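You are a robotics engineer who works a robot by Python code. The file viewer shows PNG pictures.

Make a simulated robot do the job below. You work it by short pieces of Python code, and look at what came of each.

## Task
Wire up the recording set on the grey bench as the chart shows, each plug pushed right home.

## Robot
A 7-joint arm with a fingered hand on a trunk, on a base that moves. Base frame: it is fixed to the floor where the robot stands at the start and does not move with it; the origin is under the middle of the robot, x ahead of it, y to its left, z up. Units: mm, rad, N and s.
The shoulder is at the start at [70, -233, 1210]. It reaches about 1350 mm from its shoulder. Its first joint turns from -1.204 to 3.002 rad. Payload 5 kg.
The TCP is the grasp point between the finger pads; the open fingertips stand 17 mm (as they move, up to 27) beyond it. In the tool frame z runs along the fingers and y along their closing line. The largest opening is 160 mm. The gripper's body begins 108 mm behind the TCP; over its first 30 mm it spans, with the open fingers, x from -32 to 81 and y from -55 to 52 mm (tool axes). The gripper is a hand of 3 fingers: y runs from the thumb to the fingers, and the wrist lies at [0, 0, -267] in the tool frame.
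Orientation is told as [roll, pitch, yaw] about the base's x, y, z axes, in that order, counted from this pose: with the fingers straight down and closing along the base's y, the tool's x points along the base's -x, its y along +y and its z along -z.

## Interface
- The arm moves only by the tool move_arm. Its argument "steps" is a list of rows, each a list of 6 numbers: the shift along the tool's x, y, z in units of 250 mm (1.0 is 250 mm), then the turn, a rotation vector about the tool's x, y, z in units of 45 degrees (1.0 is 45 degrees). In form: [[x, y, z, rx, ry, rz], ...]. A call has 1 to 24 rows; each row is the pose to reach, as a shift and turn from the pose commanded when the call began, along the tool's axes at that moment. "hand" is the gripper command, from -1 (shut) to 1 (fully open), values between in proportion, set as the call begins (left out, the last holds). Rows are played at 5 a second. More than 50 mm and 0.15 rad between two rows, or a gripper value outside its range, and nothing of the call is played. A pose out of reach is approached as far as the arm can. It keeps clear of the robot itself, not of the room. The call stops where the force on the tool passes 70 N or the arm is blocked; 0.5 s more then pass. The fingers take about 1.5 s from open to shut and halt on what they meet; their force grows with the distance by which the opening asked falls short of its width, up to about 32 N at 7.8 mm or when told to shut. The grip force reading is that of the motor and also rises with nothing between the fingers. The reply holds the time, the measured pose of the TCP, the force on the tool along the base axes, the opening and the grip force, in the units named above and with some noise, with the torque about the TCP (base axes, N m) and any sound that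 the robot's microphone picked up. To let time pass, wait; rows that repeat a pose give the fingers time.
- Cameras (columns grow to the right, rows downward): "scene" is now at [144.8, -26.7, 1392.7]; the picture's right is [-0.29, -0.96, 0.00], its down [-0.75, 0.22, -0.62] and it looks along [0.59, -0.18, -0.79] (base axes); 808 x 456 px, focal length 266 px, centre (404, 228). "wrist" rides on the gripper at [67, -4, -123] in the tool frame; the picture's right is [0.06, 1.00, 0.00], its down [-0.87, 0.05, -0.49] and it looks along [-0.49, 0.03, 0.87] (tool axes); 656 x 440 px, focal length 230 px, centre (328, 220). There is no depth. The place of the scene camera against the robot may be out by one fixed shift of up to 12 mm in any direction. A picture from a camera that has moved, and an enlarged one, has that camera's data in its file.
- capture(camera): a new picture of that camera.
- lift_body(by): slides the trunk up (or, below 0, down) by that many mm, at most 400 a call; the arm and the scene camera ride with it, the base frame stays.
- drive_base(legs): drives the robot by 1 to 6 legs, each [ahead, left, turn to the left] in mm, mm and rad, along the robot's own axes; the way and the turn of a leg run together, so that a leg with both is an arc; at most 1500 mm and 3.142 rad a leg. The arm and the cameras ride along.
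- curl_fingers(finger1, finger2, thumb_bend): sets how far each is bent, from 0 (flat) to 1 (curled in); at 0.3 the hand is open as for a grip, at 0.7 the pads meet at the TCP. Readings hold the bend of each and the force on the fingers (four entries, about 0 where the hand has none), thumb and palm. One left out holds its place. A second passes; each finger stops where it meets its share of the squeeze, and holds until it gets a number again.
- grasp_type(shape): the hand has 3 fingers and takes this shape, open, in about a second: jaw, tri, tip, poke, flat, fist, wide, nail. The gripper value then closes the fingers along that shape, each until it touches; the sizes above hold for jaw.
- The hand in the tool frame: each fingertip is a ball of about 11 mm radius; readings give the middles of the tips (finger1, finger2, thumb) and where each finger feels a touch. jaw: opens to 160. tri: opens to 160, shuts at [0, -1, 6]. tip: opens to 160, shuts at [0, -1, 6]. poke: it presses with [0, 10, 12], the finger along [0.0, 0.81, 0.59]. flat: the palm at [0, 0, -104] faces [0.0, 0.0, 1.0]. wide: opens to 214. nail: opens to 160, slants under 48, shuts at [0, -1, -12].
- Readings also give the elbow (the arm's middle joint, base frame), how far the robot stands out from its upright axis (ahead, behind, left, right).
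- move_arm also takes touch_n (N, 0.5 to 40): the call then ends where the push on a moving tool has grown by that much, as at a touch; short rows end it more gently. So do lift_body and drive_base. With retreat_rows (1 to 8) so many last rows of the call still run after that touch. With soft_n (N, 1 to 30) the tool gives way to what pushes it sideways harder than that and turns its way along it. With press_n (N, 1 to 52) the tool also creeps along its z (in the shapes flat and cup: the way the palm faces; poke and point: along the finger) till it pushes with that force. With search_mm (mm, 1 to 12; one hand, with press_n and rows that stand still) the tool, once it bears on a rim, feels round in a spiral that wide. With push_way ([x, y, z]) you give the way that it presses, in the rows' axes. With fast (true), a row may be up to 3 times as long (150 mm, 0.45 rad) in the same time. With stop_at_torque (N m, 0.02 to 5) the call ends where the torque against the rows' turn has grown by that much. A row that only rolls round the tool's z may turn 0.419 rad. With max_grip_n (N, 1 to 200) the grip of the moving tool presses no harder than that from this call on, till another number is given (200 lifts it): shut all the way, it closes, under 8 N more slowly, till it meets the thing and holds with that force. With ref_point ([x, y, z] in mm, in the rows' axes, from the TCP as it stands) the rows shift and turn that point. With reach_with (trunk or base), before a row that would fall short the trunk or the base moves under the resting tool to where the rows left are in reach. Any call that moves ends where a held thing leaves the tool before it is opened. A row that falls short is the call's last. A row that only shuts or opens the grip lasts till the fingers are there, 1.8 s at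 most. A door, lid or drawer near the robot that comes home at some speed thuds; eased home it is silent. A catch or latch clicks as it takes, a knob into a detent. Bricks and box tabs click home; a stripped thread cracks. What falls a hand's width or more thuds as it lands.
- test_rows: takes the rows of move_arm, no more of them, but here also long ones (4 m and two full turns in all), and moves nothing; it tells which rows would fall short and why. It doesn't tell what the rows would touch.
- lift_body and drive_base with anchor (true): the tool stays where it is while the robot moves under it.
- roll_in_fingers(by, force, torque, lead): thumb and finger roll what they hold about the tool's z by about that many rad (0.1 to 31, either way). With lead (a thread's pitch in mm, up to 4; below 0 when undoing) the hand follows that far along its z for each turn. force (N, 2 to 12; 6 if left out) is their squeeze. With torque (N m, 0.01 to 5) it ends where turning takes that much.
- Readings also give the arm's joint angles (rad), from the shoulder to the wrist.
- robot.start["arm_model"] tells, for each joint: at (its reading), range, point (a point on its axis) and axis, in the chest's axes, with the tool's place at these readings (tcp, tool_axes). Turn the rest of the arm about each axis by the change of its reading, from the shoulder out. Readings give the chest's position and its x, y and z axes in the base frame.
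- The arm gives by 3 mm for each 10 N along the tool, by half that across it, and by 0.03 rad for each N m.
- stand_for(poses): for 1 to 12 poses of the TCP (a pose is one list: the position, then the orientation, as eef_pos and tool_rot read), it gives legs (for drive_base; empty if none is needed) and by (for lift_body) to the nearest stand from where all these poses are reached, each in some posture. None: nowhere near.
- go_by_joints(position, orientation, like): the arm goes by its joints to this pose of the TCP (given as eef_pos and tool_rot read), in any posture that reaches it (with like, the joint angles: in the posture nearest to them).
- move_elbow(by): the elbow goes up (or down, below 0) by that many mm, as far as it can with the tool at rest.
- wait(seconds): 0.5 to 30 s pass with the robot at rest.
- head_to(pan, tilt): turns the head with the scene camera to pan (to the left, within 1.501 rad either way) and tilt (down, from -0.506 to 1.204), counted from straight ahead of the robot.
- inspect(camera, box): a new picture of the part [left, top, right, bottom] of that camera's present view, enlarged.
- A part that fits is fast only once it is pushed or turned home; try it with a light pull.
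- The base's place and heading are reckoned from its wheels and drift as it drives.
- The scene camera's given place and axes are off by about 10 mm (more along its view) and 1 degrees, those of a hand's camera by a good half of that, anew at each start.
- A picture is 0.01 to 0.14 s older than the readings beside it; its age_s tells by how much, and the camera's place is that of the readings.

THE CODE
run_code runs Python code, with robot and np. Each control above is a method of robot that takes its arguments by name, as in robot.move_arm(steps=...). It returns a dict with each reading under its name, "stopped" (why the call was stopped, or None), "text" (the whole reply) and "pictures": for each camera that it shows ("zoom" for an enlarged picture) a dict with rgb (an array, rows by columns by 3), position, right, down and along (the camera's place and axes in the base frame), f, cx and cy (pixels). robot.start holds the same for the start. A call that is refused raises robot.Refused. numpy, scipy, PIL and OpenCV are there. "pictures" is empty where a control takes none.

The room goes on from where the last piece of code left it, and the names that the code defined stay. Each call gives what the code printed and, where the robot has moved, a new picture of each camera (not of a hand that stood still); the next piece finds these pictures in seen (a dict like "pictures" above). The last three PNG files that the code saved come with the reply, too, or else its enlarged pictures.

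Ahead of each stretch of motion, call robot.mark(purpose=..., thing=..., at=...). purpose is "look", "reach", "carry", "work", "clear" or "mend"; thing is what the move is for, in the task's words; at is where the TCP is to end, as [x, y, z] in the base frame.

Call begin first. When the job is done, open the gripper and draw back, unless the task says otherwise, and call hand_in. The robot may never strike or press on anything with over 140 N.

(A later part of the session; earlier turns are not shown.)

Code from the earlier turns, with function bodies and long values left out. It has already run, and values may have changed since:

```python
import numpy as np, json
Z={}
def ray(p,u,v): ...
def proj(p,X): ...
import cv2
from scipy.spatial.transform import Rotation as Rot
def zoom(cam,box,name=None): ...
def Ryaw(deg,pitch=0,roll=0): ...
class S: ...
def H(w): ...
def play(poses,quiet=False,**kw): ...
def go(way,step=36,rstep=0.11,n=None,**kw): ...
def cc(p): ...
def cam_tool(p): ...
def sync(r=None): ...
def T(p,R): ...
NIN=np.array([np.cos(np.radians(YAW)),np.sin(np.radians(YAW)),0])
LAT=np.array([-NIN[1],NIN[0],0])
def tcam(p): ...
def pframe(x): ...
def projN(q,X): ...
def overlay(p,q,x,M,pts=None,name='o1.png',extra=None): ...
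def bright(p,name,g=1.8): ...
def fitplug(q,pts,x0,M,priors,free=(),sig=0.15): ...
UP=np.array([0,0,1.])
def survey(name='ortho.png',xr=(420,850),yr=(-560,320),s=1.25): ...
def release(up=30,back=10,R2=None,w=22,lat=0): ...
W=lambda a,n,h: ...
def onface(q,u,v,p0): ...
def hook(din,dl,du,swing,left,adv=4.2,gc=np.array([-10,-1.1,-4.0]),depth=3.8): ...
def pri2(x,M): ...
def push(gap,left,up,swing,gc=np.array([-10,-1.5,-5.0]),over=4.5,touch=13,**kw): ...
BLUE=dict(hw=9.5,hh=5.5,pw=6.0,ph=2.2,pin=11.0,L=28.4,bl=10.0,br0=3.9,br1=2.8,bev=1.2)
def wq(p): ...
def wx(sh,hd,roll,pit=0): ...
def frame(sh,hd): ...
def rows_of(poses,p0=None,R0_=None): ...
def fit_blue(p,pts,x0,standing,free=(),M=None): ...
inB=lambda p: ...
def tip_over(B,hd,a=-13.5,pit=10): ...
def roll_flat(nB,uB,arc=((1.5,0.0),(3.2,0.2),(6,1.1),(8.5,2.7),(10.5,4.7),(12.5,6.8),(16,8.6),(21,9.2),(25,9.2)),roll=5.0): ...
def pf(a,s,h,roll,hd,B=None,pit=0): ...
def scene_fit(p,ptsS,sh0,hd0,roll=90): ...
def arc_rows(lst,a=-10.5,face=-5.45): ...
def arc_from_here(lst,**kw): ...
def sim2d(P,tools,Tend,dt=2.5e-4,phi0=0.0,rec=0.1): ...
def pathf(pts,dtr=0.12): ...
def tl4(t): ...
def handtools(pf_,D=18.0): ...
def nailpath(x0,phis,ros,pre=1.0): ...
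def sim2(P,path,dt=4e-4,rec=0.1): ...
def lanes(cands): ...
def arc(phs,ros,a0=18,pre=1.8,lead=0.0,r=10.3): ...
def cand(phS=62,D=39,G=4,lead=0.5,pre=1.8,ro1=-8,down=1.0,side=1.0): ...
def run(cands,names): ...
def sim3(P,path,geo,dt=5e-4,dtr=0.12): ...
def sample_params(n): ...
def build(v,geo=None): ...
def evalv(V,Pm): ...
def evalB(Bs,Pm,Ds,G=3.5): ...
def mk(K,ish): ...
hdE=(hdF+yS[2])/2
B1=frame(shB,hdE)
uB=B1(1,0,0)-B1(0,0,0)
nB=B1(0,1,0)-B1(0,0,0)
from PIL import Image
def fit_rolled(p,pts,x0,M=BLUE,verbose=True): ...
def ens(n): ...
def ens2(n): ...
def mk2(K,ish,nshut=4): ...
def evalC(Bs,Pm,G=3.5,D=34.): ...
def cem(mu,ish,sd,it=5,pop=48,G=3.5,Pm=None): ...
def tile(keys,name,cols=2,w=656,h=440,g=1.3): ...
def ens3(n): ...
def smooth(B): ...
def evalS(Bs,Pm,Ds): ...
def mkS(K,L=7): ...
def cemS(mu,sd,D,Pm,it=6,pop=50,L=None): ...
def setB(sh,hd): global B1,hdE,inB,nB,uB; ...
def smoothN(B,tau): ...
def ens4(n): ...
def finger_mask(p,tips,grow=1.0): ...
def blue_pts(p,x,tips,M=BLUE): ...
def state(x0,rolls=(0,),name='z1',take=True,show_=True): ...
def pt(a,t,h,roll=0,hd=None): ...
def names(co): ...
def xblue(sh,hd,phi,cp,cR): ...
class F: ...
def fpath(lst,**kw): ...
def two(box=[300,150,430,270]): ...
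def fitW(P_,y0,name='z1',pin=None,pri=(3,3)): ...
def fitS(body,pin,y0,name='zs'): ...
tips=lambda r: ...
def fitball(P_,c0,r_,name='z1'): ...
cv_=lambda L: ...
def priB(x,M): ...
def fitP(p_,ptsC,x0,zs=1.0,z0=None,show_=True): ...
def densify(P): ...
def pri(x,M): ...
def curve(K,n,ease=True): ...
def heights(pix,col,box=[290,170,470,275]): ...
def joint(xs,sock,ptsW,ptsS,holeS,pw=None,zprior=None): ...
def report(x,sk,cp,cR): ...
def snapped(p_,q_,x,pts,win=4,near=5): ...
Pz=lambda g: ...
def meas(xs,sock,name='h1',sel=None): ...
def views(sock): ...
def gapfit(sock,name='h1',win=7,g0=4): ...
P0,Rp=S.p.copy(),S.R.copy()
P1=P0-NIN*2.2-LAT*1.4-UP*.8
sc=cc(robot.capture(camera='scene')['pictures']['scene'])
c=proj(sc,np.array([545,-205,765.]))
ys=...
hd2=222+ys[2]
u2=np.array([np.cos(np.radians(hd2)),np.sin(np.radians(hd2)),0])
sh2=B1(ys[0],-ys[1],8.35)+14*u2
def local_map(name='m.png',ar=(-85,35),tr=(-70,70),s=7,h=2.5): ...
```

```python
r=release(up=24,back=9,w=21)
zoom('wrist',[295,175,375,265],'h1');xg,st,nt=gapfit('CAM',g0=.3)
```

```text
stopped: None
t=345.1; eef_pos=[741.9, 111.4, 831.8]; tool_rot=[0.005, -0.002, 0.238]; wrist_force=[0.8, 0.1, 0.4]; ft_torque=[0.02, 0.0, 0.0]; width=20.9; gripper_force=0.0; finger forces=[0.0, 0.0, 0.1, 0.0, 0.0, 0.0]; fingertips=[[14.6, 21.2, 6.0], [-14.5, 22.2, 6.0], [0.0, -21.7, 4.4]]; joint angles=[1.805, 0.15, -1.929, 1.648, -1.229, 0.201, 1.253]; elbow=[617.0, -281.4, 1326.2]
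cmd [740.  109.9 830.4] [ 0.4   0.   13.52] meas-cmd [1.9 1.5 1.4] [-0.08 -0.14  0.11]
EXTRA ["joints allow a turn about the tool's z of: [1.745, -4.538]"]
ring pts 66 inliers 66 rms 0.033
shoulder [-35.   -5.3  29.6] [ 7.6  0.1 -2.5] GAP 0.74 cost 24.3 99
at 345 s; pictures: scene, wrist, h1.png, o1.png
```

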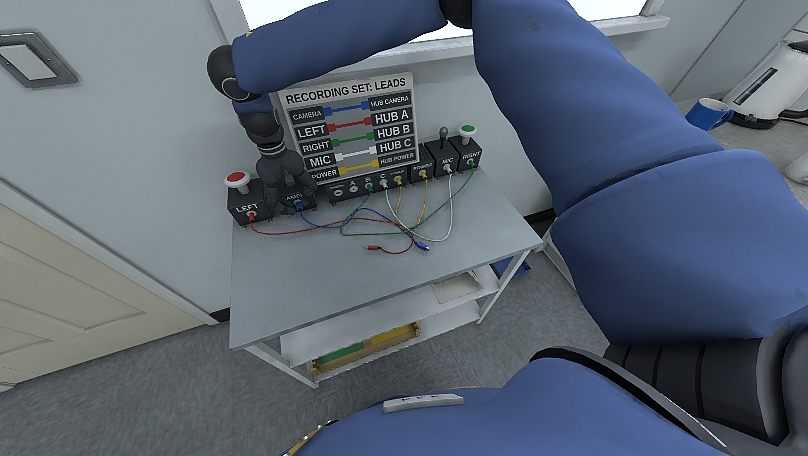

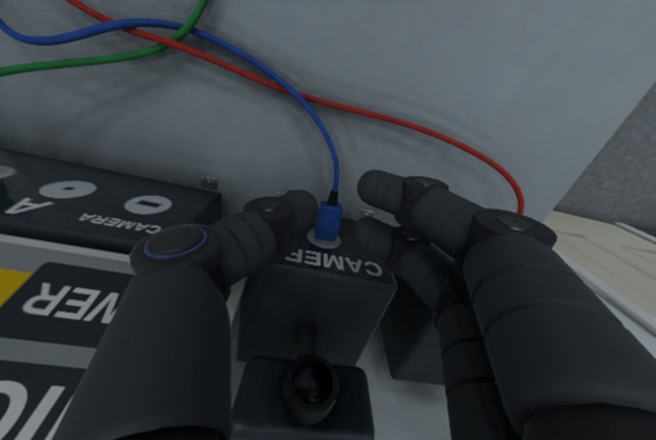

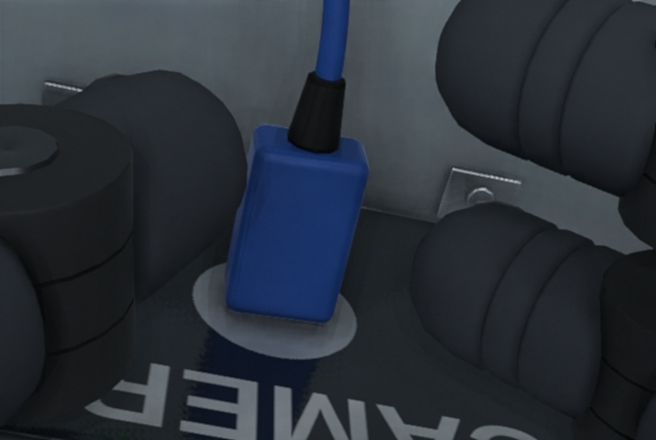

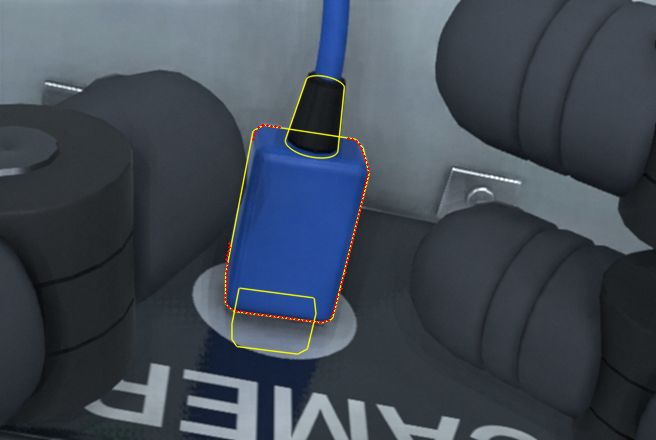

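```python
S.dp=np.array([-.6,-.8,1.8]);S.dR=np.eye(3);TH=np.array([0,-17.4,5.4]);f2=np.array([-15,16.85,6.6])
pe,Re=T(*pt(-20,21.5,30,roll=-10));print(pe.round(1))
robot.mark(purpose='reach',thing='blue lead plug',at=[float(v) for v in pe])
r=go([([712,98,838],Ryaw(28)),([655,30,842],Ryaw(75)),([600,-75,840],Ryaw(125))],rstep=.135,hand=H(12.7),quiet=True);print(r['stopped'])
r=go([([572,-165,828],Ryaw(172,0,-2)),(pe+[2,6,20],Ryaw(211,0,-7)),(pe,Re)],rstep=.135)
print(sync(),S.dp.round(1));zoom('wrist',[255,150,385,270],'z1');bright(Z['z1'],'z1.png',1.7)
sc=cc(robot.capture(camera='scene')['pictures']['scene']);c=proj(sc,B1(-10,0,5));zoom('scene',[c[0]-16,c[1]-12,c[0]+16,c[1]+8],'zs');bright(Z['zs'],'zs.png',1.3)
```

```text
[ 566.7 -235.2  794.1]
None
stopped: None
t=351.9; eef_pos=[568.3, -235.0, 797.2]; tool_rot=[-0.172, -0.001, -2.399]; wrist_force=[-0.6, -0.4, 0.3]; ft_torque=[0.0, -0.03, -0.01]; width=13.3; gripper_force=0.1; finger forces=[0.0, 0.1, 0.0, 0.0, 0.0, 0.0]; fingertips=[[14.6, 17.0, 6.1], [-15.6, 15.5, 6.2], [-0.1, -18.7, 4.1]]; joint angles=[1.925, 0.85, -2.178, 2.203, -1.08, 0.14, -2.599]; elbow=[447.1, -635.9, 1328.1]
cmd [ 566.7 -235.2  794.1] [ -10.      0.   -137.37] meas-cmd [1.6 0.2 3.1] [-0.15 -0.06 -0.08]
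EXTRA ["joints allow a turn about the tool's z of: [5.585, -0.349]"]
(array([ 568.4, -236. ,  796.8]), array([  -9.88,   -0.24, -137.43])) [-1.6  0.8 -2.7]
at 352 s; pictures: scene, wrist, z1.png, zs.png
```

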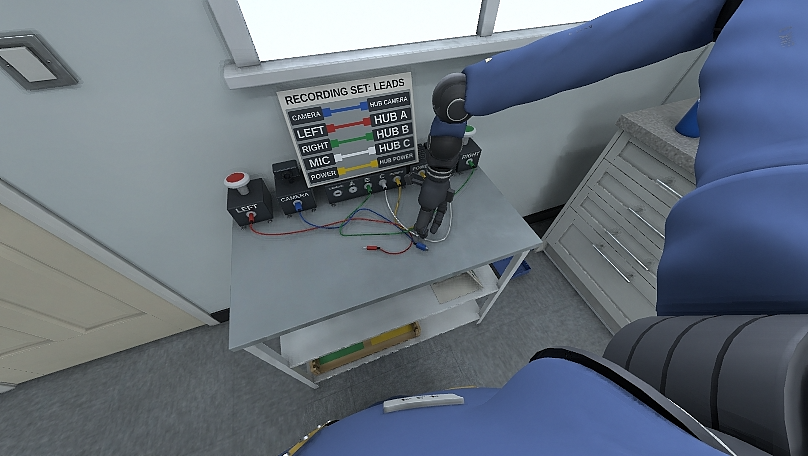

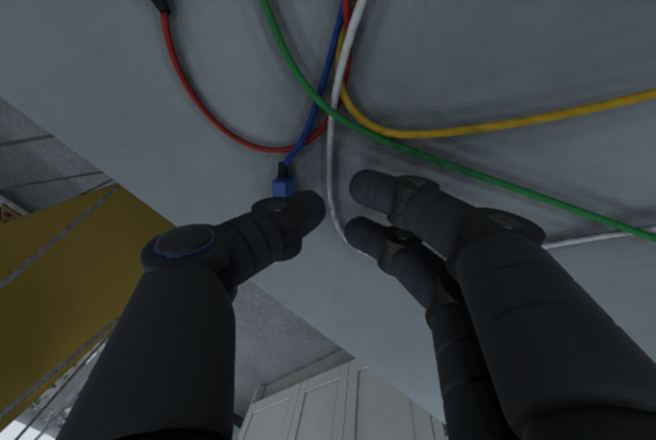

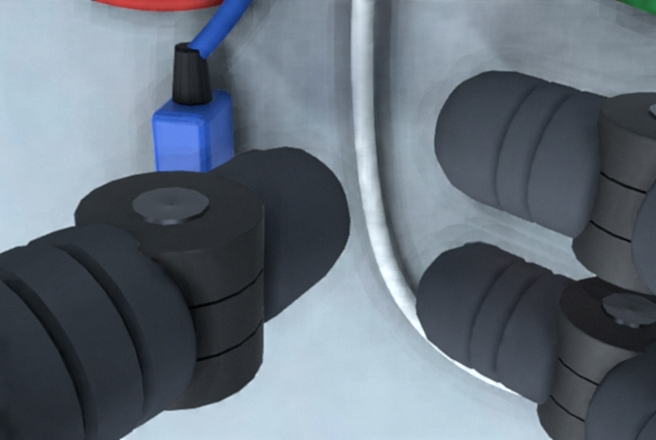

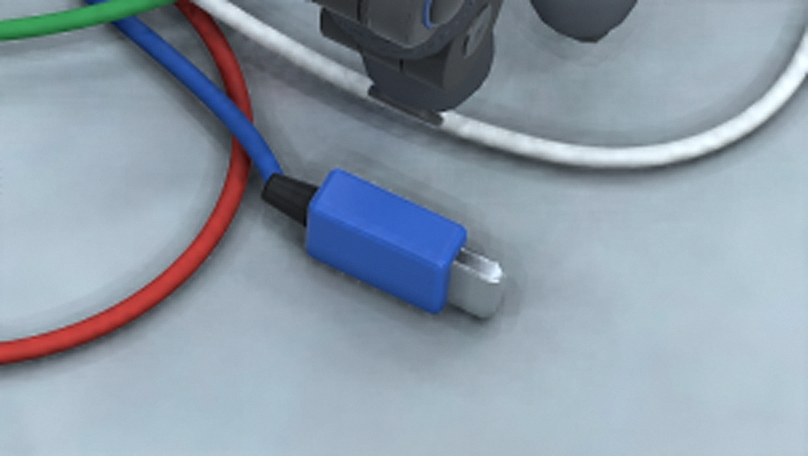

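```python
for k in range(4):
    pw=robot.capture(camera='wrist')['pictures']['wrist'];print(cam_tool(pw)[0].round(1))
r=robot.wait(seconds=.5);print(r['eef_pos'],r['wrist_force'],r['joint angles'],r['chest position']);print(sync(),S.dp.round(1))
zoom('wrist',[255,150,385,270],'z1')
cp,cR=cam_tool(Z['z1']);q=tcam(Z['z1'])
pts2=dict(body=np.array([(153,117),(155,145),(157,170),(162,106),(172,98),(214,92),(226,91),(231,97),(233,125),(234,152)],float),boot=np.array([(176,45),(174,70),(172,96),(180,103),(200,104),(212,97),(209,75),(205,57)],float))
for zs in (.3,30):
    def pri(x,M):
        c,u,n,w=pframe(x);uw=cR@u;return [((cp+cR@c)[2]-768.3)/zs,uw[2]/.01,(cR@w)[2]/.01,(np.degrees(np.arctan2(uw[1],uw[0]))%360-hdE)/1]
    xb,_,c=fitplug(q,pts2,xblue(B1(0,0,8.3),hdE,0,cp,cR),BLUE,pri);cb_,ub,_,_=pframe(xb);print(zs,'shoulder',(inB(cp+cR@cb_)*[1,-1,1]).round(1),round(c,1))
overlay(Z['z1'],q,xb,BLUE,pts2);print('thumb',(inB(cp+cR@TH)*[1,-1,1]).round(1))
print(fitball([(350,210),(343,182),(322,158),(290,147),(345,240),(325,272)],TH,11.2),fitball([(435,130),(443,102),(466,79),(498,71),(445,163),(470,187)],f2*[-1,1,1],10.3),fitball([(416,295),(423,270),(445,249),(475,242),(422,322),(442,346)],f2,10.3))
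```

```text
[ 568.4 -236.   796.8]
[ 568.4 -236.   796.8]
[ 568.4 -236.   796.8]
[ 568.4 -236.   796.8]
[568.6, -235.5, 796.8] [0.7, 0.0, 0.9] [1.923, 0.85, -2.178, 2.201, -1.08, 0.138, -2.599] [4.0, -4.0, 1207.9]
(array([ 568.9, -235.8,  796.9]), array([  -9.89,   -0.28, -137.54])) [-2.2  0.6 -2.8]
0.3 shoulder [-1.1  0.8  8.2] 14.6
30 shoulder [-0.1 -0.4  4.9] 12.4
thumb [-20.3  23.6  34.6]
(array([  0. , -17.1,   6.1]), np.float64(0.14)) (array([15. , 17.3,  8.9]), np.float64(0.68)) (array([-15. ,  16.7,   7.2]), np.float64(0.13))
at 352 s; pictures: scene, wrist, z1.png, o1.png
```

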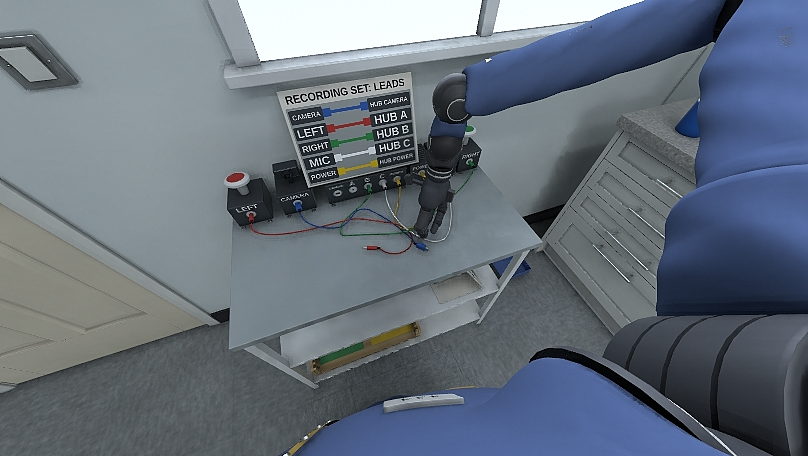

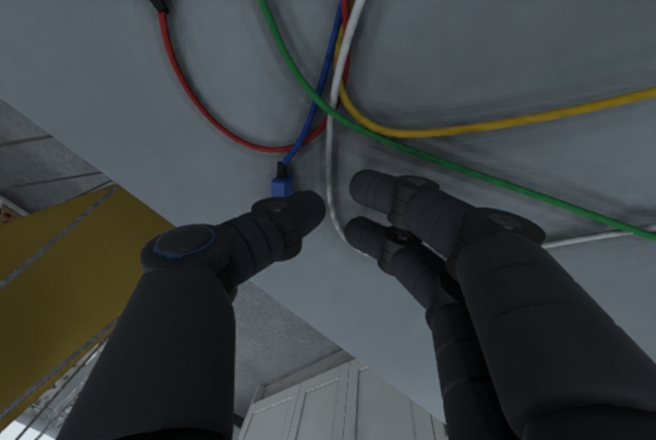

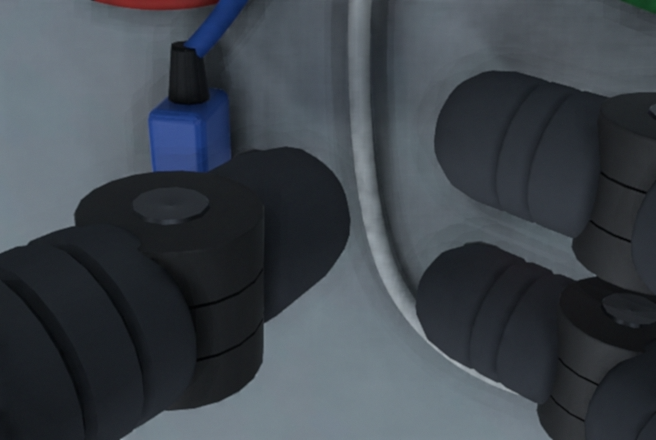

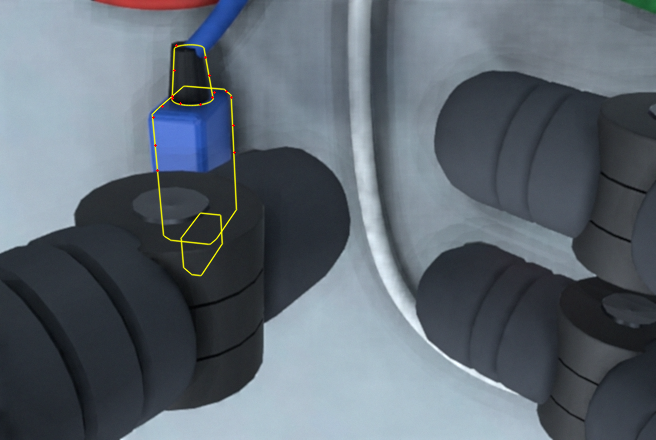

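```python
F.cur=np.array([-20.3,23.7,34.6,-10.]);F.ref=TH
def fpath(lst,**kw):
    Rp=S.R.copy();c0=S.p+Rp@F.ref;rows=[]
    for k in lst:
        d=np.array(k,float)-F.cur;Rk=Rot.from_rotvec(uB*np.radians(d[3])).as_matrix()@Rp
        rows.append((c0+uB*d[0]-nB*d[1]+UP*d[2]-Rk@F.ref,Rk))
    F.cur=np.array(lst[-1],float);r=play(rows,quiet=True,**kw);print(r['stopped'],r['finger forces'],r.get('touch'),'w',r['width'],'meas-cmd',(np.array(r['eef_pos'])-S.p).round(1),r['chest position']);return r
def two(box=[265,150,395,270],tc=-8):
    sync();zoom('wrist',box,'z1');bright(Z['z1'],'z1.png',1.7);print('ref by camera',(inB(S.cp+S.cR@F.ref)*[1,-1,1]).round(1),'cmd',F.cur)
    sc=cc(robot.capture(camera='scene')['pictures']['scene']);c=proj(sc,B1(-10,-tc,5));zoom('scene',[c[0]-16,c[1]-12,c[0]+16,c[1]+8],'zs');bright(Z['zs'],'zs.png',1.3)
robot.mark(purpose='reach',thing='blue lead plug',at=[float(v) for v in S.p+nB*5-UP*10])
r=fpath([(-20,21.5,29.5,-9),(-19.5,19.5,25.5,-8.3),(-19.5,18.5,24.5,-8)]);two(tc=0)
```

```text
None [0.1, 0.0, 0.0, 0.0, 0.0, 0.1] None w 13.3 meas-cmd [ 1.3 -0.4  3.1] [4.0, -3.9, 1207.9]
ref by camera [-18.4  18.4  24.1] cmd [-19.5  18.5  24.5  -8. ]
at 353 s; pictures: scene, wrist, z1.png, zs.png
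```

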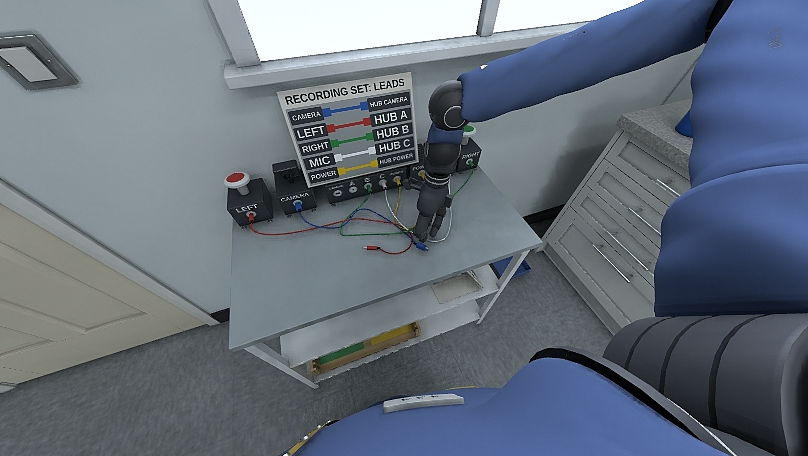

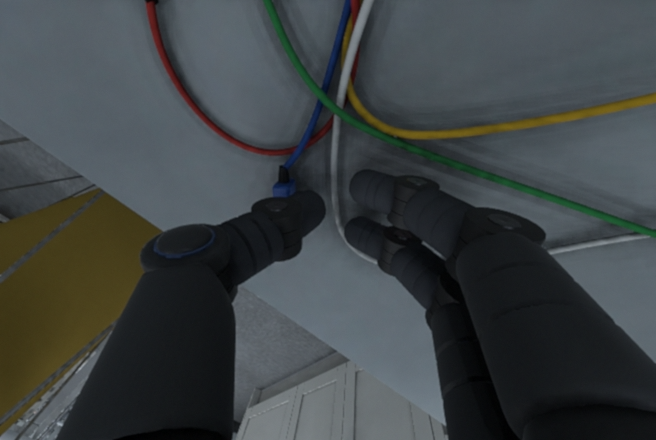

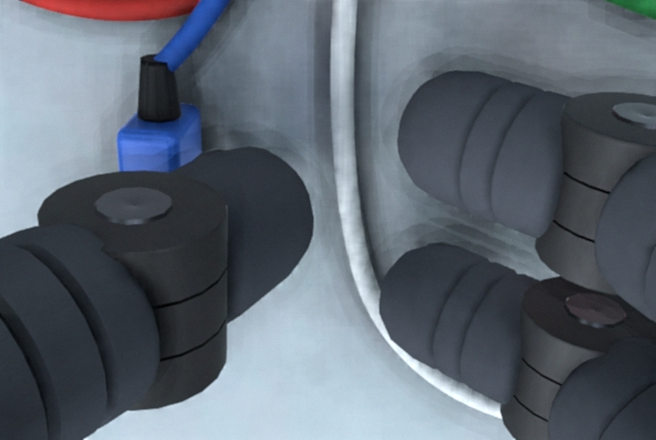

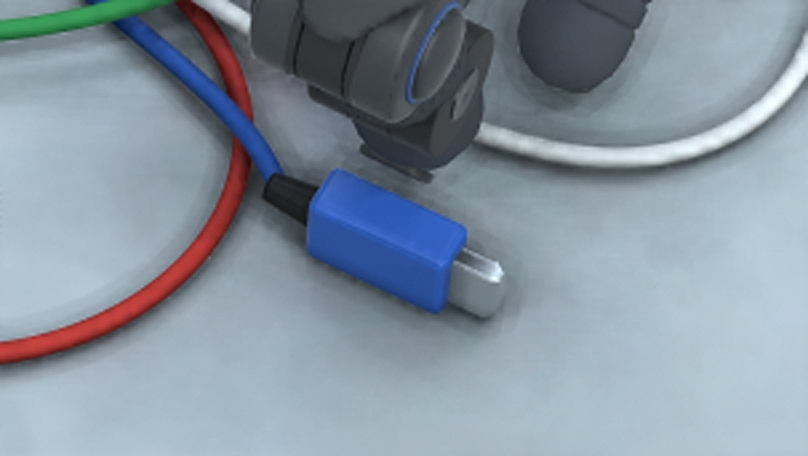

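```python
Image.fromarray(np.clip(Z['h1s']['rgb'].astype(float)*1.7,0,255).astype(np.uint8)).crop((420,90,640,320)).resize((880,920),Image.BICUBIC).save('c1.png')
Image.fromarray(np.clip(Z['zs']['rgb'].astype(float)*1.6,0,255).astype(np.uint8)).crop((290,40,530,260)).resize((960,880),Image.BICUBIC).save('c2.png')
qs=cc(Z['zs']);cp,cR=S.cp,S.cR
for e,x_ in (((362,147),7.5),((432,176),-7.5)):
    o_,d_=ray(qs,*e);o_=cR.T@(o_-cp);d_=cR.T@d_;print(d_.round(2),[(h_,(o_+d_*(h_-o_[2])/d_[2]-TH).round(1)) for h_ in (12,14,16)])
```

```text
[0.24 0.64 0.73] [(12, array([ 6.2, -8.3,  6.6])), (14, array([ 6.9, -6.6,  8.6])), (16, array([ 7.5, -4.9, 10.6]))]
[0.22 0.64 0.73] [(12, array([-7.6, -7.4,  6.6])), (14, array([-7. , -5.7,  8.6])), (16, array([-6.4, -4. , 10.6]))]
at 353 s; pictures: c1.png, c2.png
```

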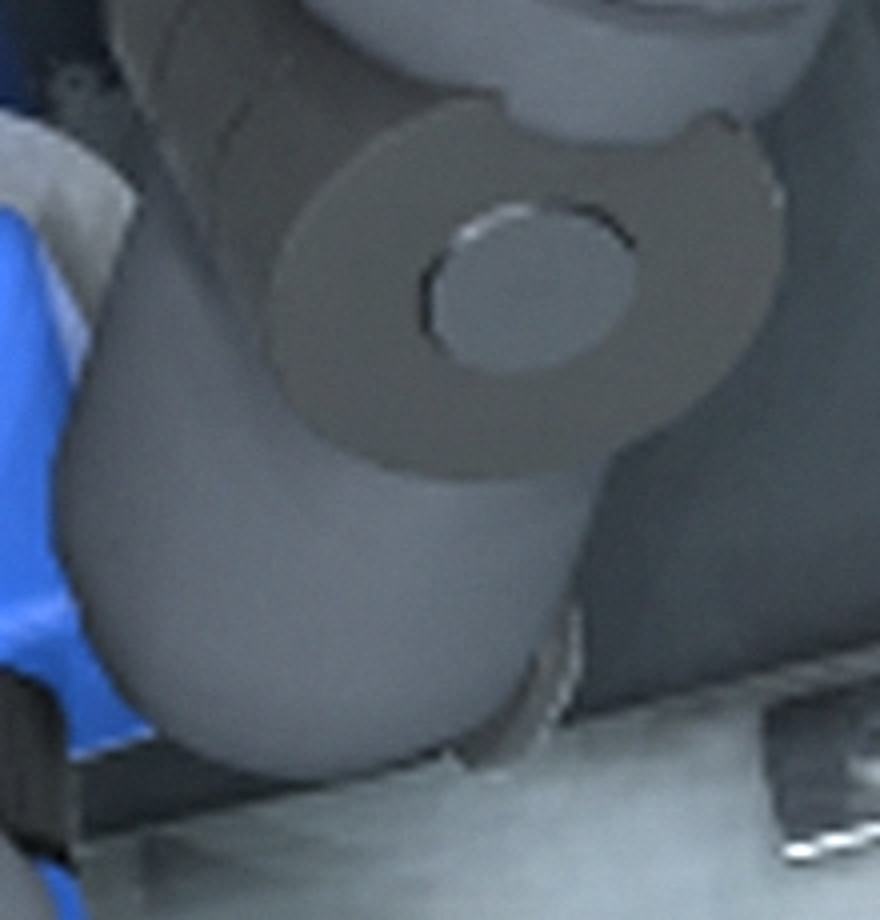

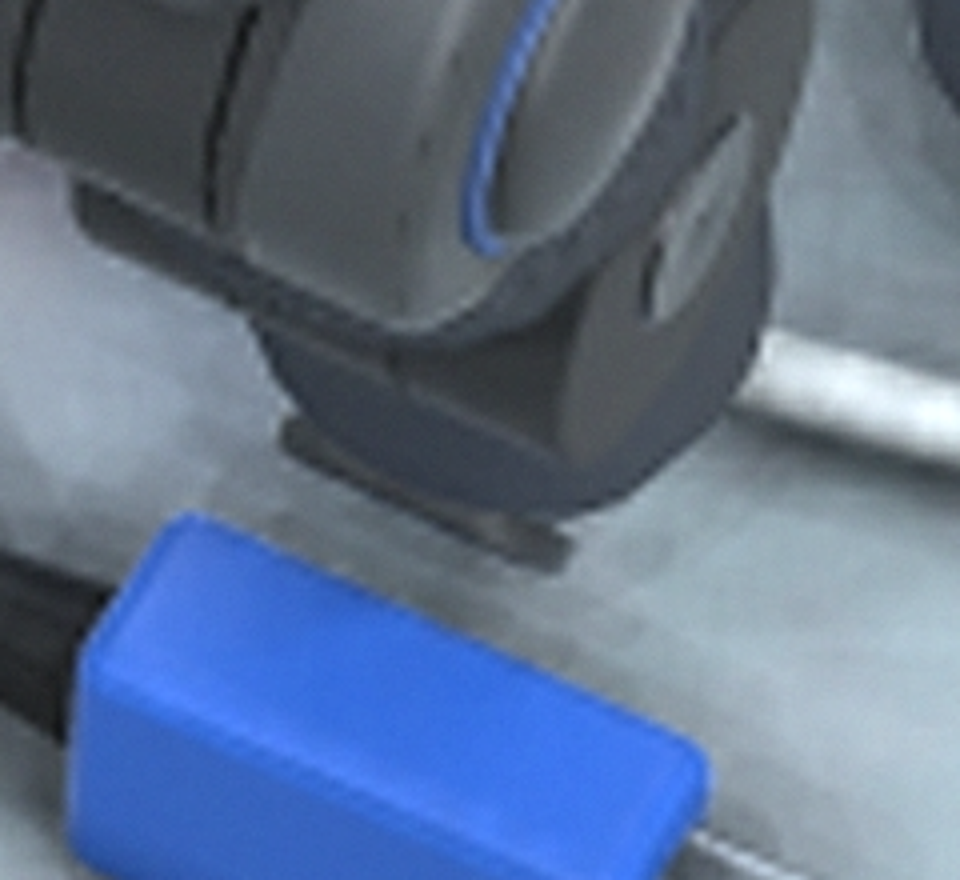

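```python
cp,cR=cam_tool(Z['z1']);q=tcam(Z['z1'])
pts2=dict(body=np.array([(118,135),(119,155),(120,170),(126,124),(136,114),(184,105),(195,104),(200,110),(201,130),(201,150)],float),boot=np.array([(141,57),(139,85),(137,112),(146,120),(167,121),(180,113),(177,90),(173,68)],float))
zs=.5
xb,_,c=fitplug(q,pts2,xblue(B1(0,0,8.3),hdE,0,cp,cR),BLUE,pri);cb_,ub,_,_=pframe(xb);e=inB(cp+cR@(cb_-19*ub))*[1,-1,1];print('plug at a=-19:',e.round(1),round(c,1))
F.cur=np.array([-18.4-(e[0]+19),18.4-e[1],24.2,-8.]);print(F.cur)
assert abs(e[1])<2.5
PH=[(-21,23.9),(-19,24.2),(-16.3,25.7),(-13.5,27.3),(-10.2,28.5),(-7,29.2),(-4,29.3),(-1,29.0)]
robot.mark(purpose='work',thing='blue lead plug',at=[float(v) for v in S.p+nB*38])
r=fpath([(-19,-5.45-x_,h_,-8) for x_,h_ in PH]);two()
```

```text
plug at a=-19: [-19.7  -0.    7.7] 11.5
[-17.69300649  18.41778201  24.2         -8.        ]
None [0.0, 0.1, 0.0, 0.0, 0.1, 0.1] None w 13.3 meas-cmd [2.3 0.3 2.8] [4.0, -3.7, 1207.9]
ref by camera [-20.8  -5.1  27.9] cmd [-19.    -4.45  29.    -8.  ]
at 355 s; pictures: scene, wrist, z1.png, zs.png
```

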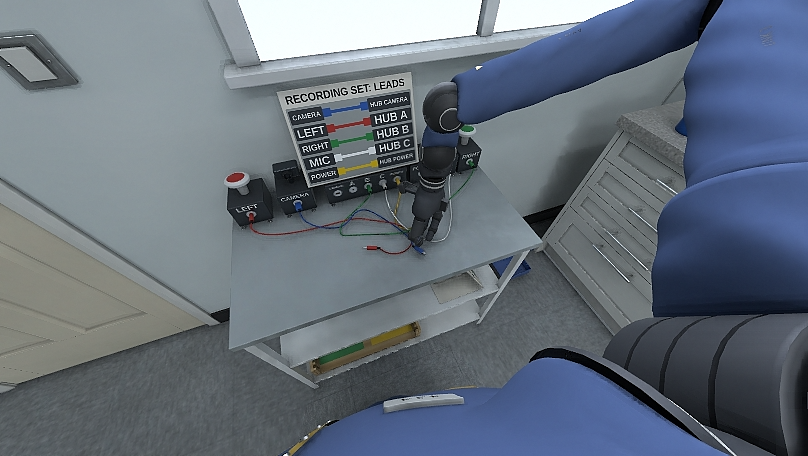

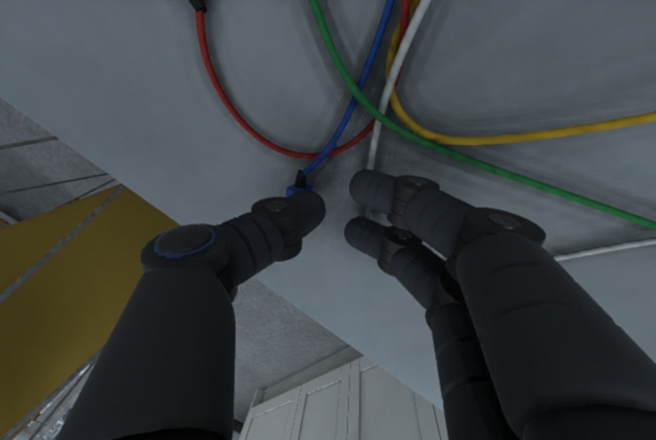

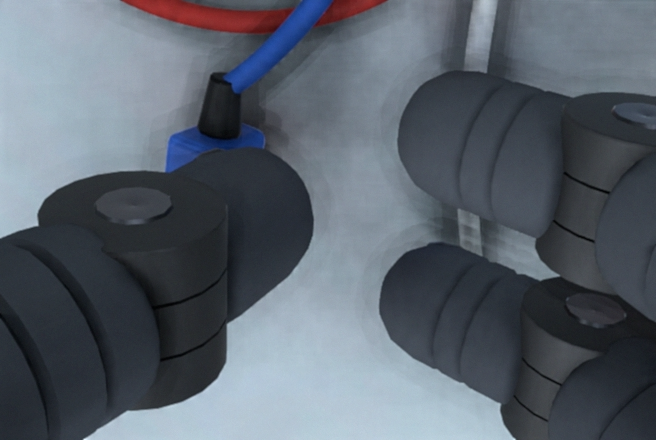

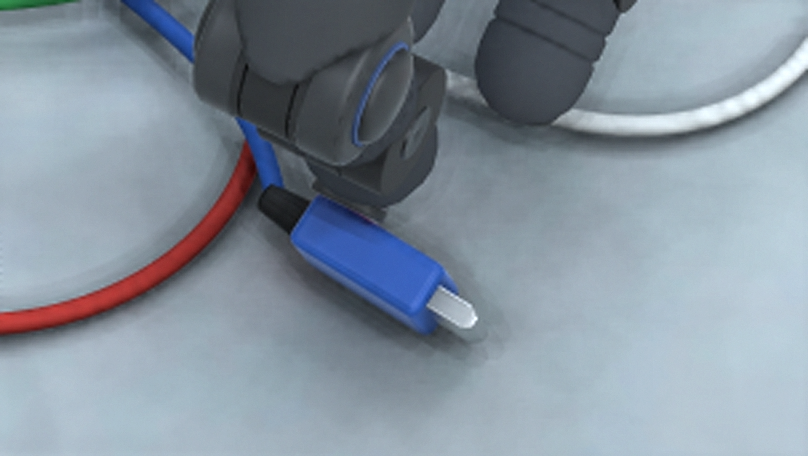

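```python
ys=fitS([(318,197),(345,210),(400,238),(442,266),(457,284),(459,296),(436,330),(425,334),(380,306),(330,271),(298,252),(291,238),(303,215)],[(462,299),(475,310),(487,330),(478,340),(465,338),(445,324)],[-14,-12,-8,-30])
y,xs=fitW(np.array([(166,170),(168,145),(174,134),(197,127),(244,124),(262,129),(266,146)],float),[ys[0],ys[1],ys[2],ys[3]],pri=(1,1))
ph=np.radians(-ys[3]);print('pivot t (mid)',ys[1]+8.35*np.sin(ph)-5.5*np.cos(ph))
```

```text
scene: mid a,t [-13.1 -14.1] dhd -6.4 PHI -26.0 pivot t -5.6 cost 10.7
wrist: mid a,t [-14.2 -14.9] dhd -6.2 PHI -25.4 dh -0.0 pivot t -6.5 cost 1.9
pivot t (mid) -15.351929320280073
at 355 s; pictures: o2.png, o1.png
```

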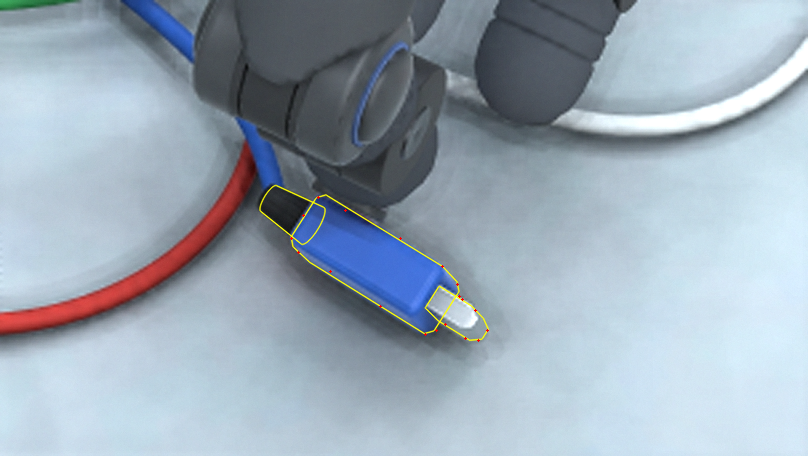

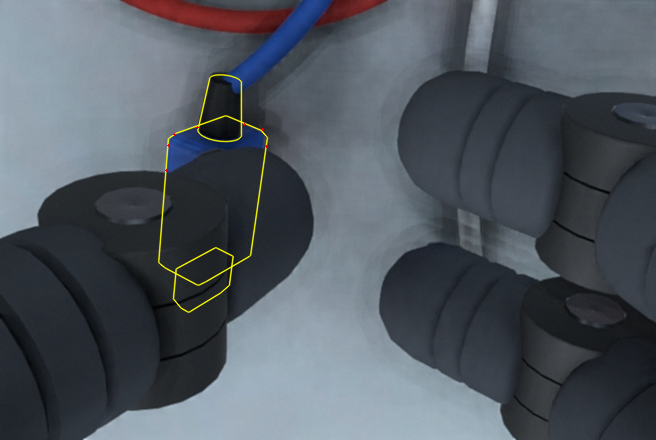

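```python
def fpath(lst,**kw):
    Rp=S.R.copy();c0=S.p+Rp@F.ref;rows=[]
    for k in lst:
        d=np.array(k,float)-F.cur;Rk=Rot.from_rotvec(uB*np.radians(d[3])).as_matrix()@Rot.from_rotvec(UP*np.radians(d[4])).as_matrix()@Rp
        rows.append((c0+uB*d[0]-nB*d[1]+UP*d[2]-Rk@F.ref,Rk))
    F.cur=np.array(lst[-1],float);r=play(rows,quiet=True,**kw);print(r['stopped'],r['finger forces'],r.get('touch'),'w',r['width'],'meas-cmd',(np.array(r['eef_pos'])-S.p).round(1));return r
hd2=hdE-6.3;u2=np.array([np.cos(np.radians(hd2)),np.sin(np.radians(hd2)),0]);mid=B1(-14.0,14.8,0);thw=S.cp+S.cR@TH
setB(mid+14*u2,hd2);setB(B1(0,1.3,0),hd2)   # origin: shoulder, on the foot's edge; t is negative toward the fall
e=inB(thw)*[1,-1,1];print(e.round(1));F.cur=np.array([e[0],e[1],28.3,-8,6.3])
PH=[(-8.9,28.8,-4,4.7,-20.7),(-7.6,29.2,0,3.1,-20.3),(-6.4,29.5,4,1.5,-20),(-5.2,29.6,7,0,-19.7),(-2.9,29.0,7,0,-19.5),(-1.1,28.4,7,0,-19.5),(.8,28.1,7,0,-19.5)]
r=fpath([(a,-x_,h_,ro,yw) for x_,h_,ro,yw,a in PH]);two(tc=-5)
```

```text
[-21.9  10.2  27.9]
None [0.0, 0.0, 0.1, 0.0, 3.8, 0.1] [None, None, [-1.0, -18.3, 18.1]] w 12.4 meas-cmd [ 2.7 -1.1  4.2]
ref by camera [-19.1  -0.3  29. ] cmd [-19.5  -0.8  28.1   7.    0. ]
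at 357 s; pictures: scene, wrist, z1.png, zs.png
```

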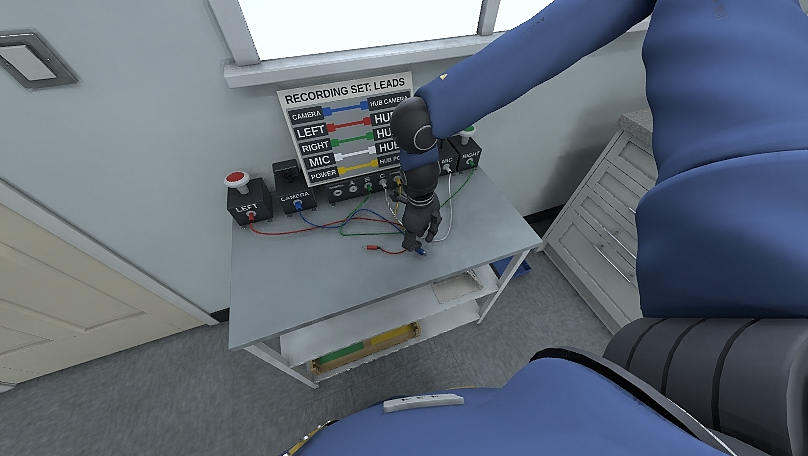

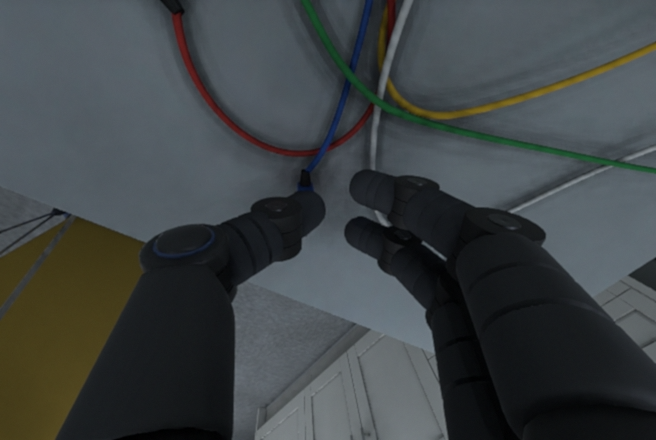

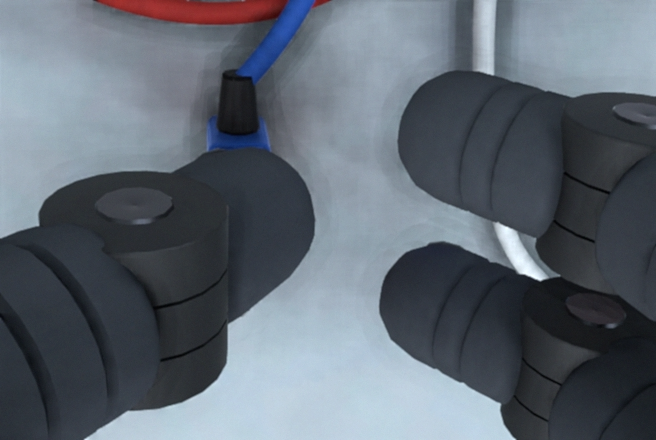

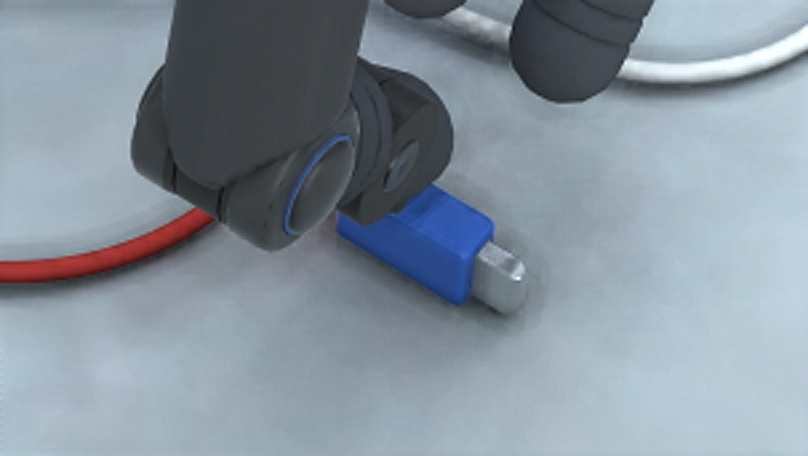

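```python
ys=fitS([(435,184),(465,204),(492,222),(494,236),(467,298),(459,304),(400,271),(341,236),(337,225)],[(495,244),(515,257),(526,270),(526,298),(517,313),(505,314),(472,295)],[-14,3,0,0])
y,xs=fitW(np.array([(206,150),(208,125),(214,117),(260,117),(267,125),(271,148)],float),[ys[0],ys[1],ys[2],0],pri=(1,1))
print(S.last['wrist_force'])
```

```text
scene: mid a,t [-11.4   0.1] dhd -0.0 PHI -0.5 pivot t 5.6 cost 9.0
wrist: mid a,t [-12.5  -0.3] dhd -0.3 PHI -0.3 dh 0.0 pivot t 5.2 cost 1.1
[1.3, -0.3, 3.6]
at 357 s; pictures: o2.png, o1.png
```

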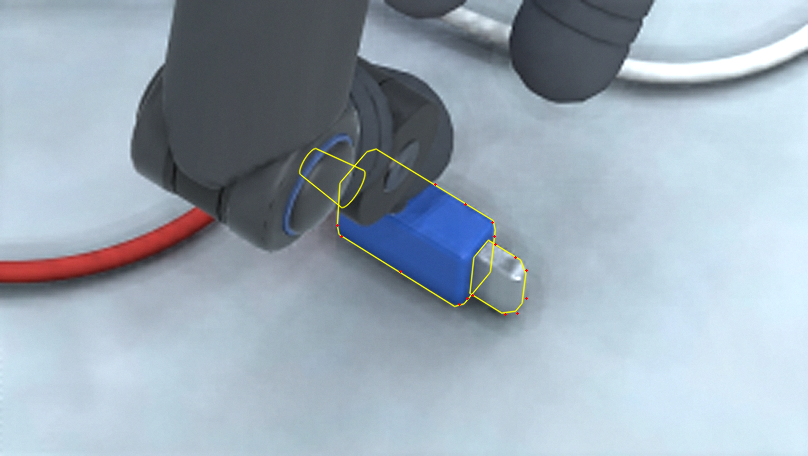

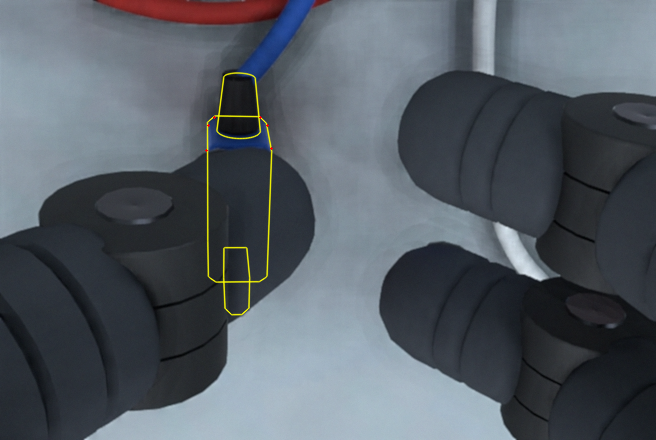

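```python
setB(B1(2.0,5.6,0),hdE);F.cur=np.array([-21.4,5.0,28.1,7,0.])
PH=[(-5.5,31.5),(-12,33),(-19.5,31),(-21.5,26.5),(-21,24.2),(-18.7,24.2),(-16,25.8),(-13.4,27.3),(-10.7,28.3),(-8.8,28.1),(-7,27.6),(-5,27.0),(-3,26.4),(-1,26.0)]
robot.mark(purpose='mend',thing='blue lead plug',at=[float(v) for v in S.p+nB*4])
r=fpath([(-20 if i<2 else -18.5,-x_,h_,7,0) for i,(x_,h_) in enumerate(PH)]);two(tc=-3)
```

```text
None [0.1, 0.0, 0.0, 0.0, 0.3, 0.0] [None, None, [1.4, -23.8, 14.4]] w 12.7 meas-cmd [ 1.8 -0.2  3.9]
ref by camera [-17.7   0.3  27. ] cmd [-18.5   1.   26.    7.    0. ]
at 361 s; pictures: scene, wrist, z1.png, zs.png
```

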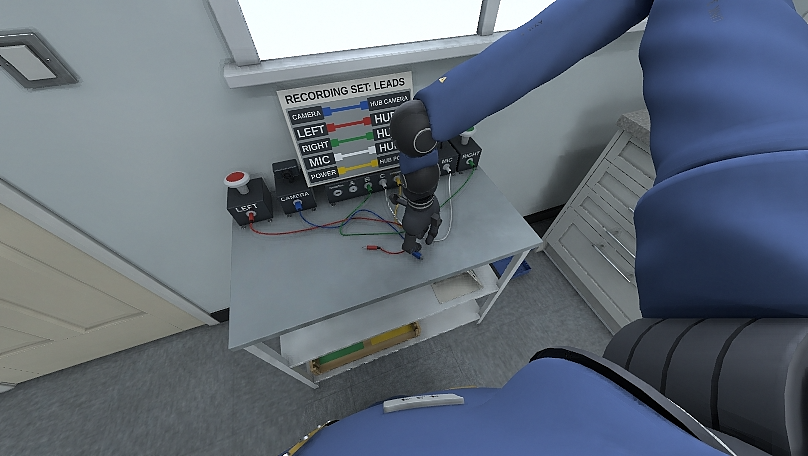

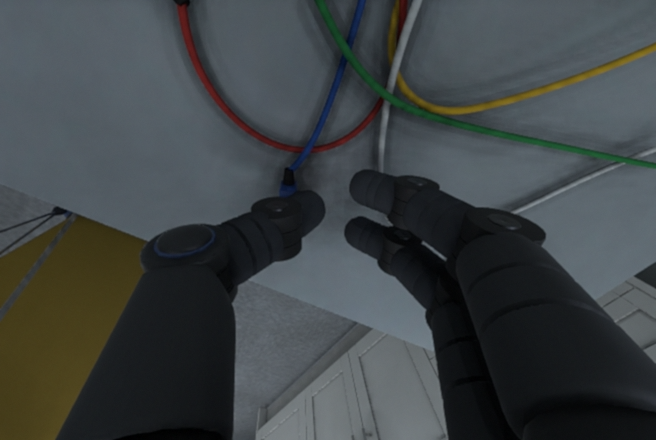

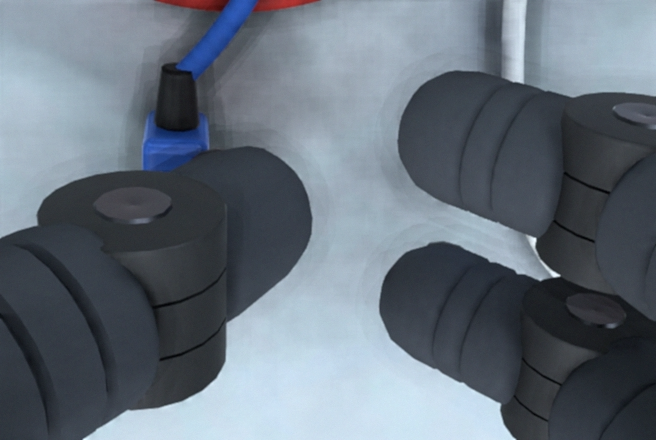

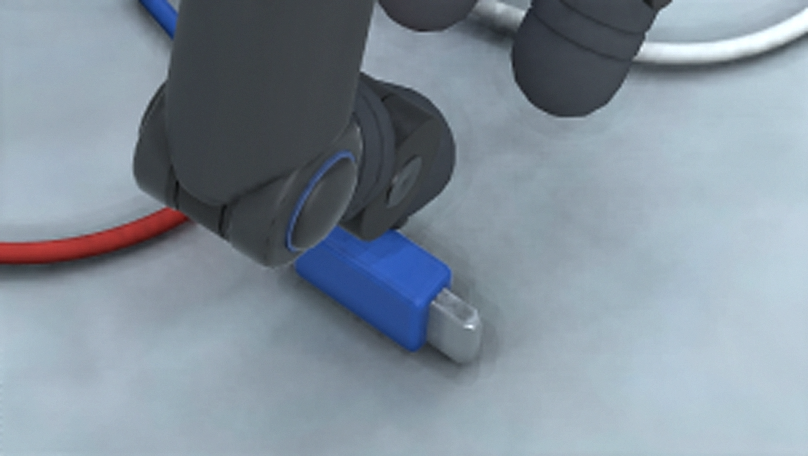

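```python
ys=fitS([(400,232),(425,249),(448,266),(450,282),(423,343),(414,351),(360,319),(300,280),(296,268)],[(450,291),(470,304),(482,318),(481,348),(473,362),(460,362),(428,343)],[-14,-12,0,0])
y,xs=fitW(np.array([(143,168),(144,145),(146,122),(151,114),(200,113),(207,120),(209,145)],float),[ys[0],ys[1],ys[2],0],pri=(1,1))
hd2=hdE+(ys[2]+y[2])/2;u2=np.array([np.cos(np.radians(hd2)),np.sin(np.radians(hd2)),0]);mid=B1(y[0],-y[1],0);dy=hd2-hdE
setB(mid+14*u2,hd2);print(hd2);local_map(ar=(-80,30),tr=(-75,75),s=6)
print((inB(S.cp+S.cR@f2)*[1,-1,1]).round(1),(inB(S.cp+S.cR@TH)*[1,-1,1]).round(1))
```

```text
scene: mid a,t [-12.1 -10.2] dhd -2.1 PHI 1.1 pivot t -4.9 cost 10.5
wrist: mid a,t [-12.6 -11. ] dhd -2.1 PHI 0.7 dh -0.0 pivot t -5.7 cost 0.3
214.2134830687746
[-5.8 45.8 29.9] [-19.5  11.1  27. ]
at 361 s; pictures: o2.png, o1.png, m.png
```

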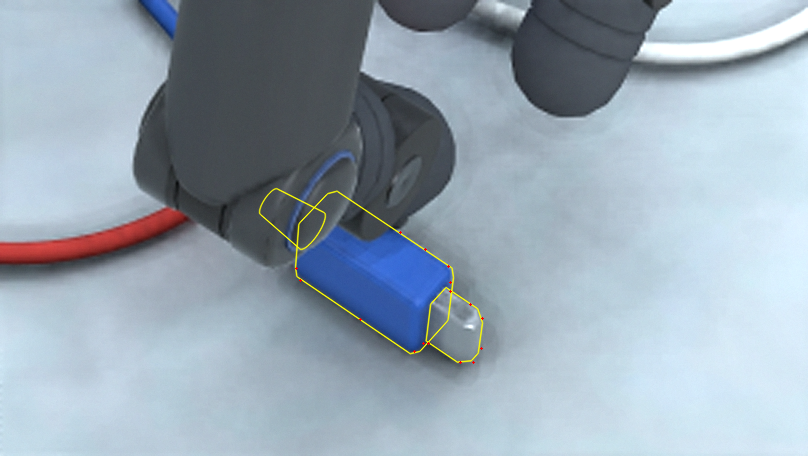

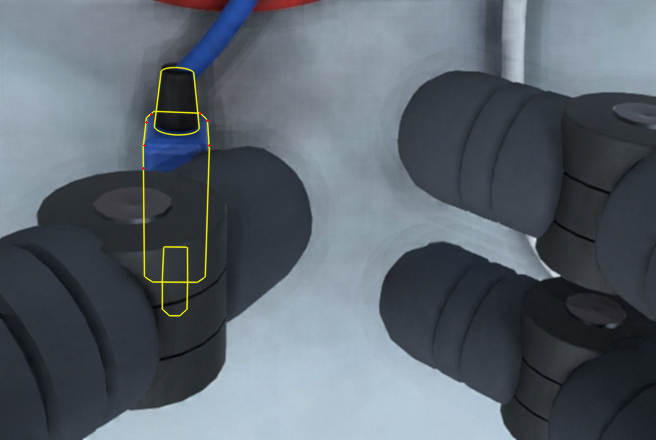

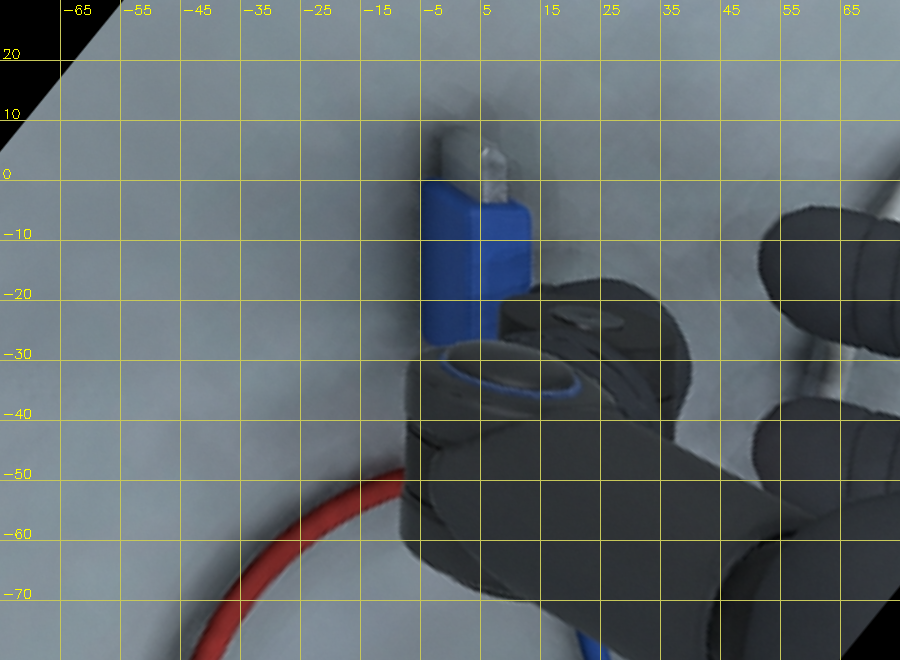

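```python
F.ref=f2;F.cur=np.array([-5.8,45.8,29.4,7,-dy])
robot.mark(purpose='mend',thing='blue lead plug',at=[float(v) for v in S.p+nB*64-uB*9-UP*8])
r=fpath([(-6,46.5,34.5,7,2),(-8,36,38,8,1.6),(-11.5,17,38,10,1),(-14,-3,35.5,12.5,.3),(-15,-16,30.5,14,0),(-15,-19.5,25.5,14,0),(-15,-18.5,23,14,0)]);two(box=[300,150,430,270],tc=0)
```

```text
None [0.0, 0.0, 0.0, 0.0, 0.1, 0.0] None w 13.1 meas-cmd [1.3 0.1 1.8]
ref by camera [-14.9 -17.8  22.9] cmd [-15.  -18.5  23.   14.    0. ]
at 363 s; pictures: scene, wrist, z1.png, zs.png
```

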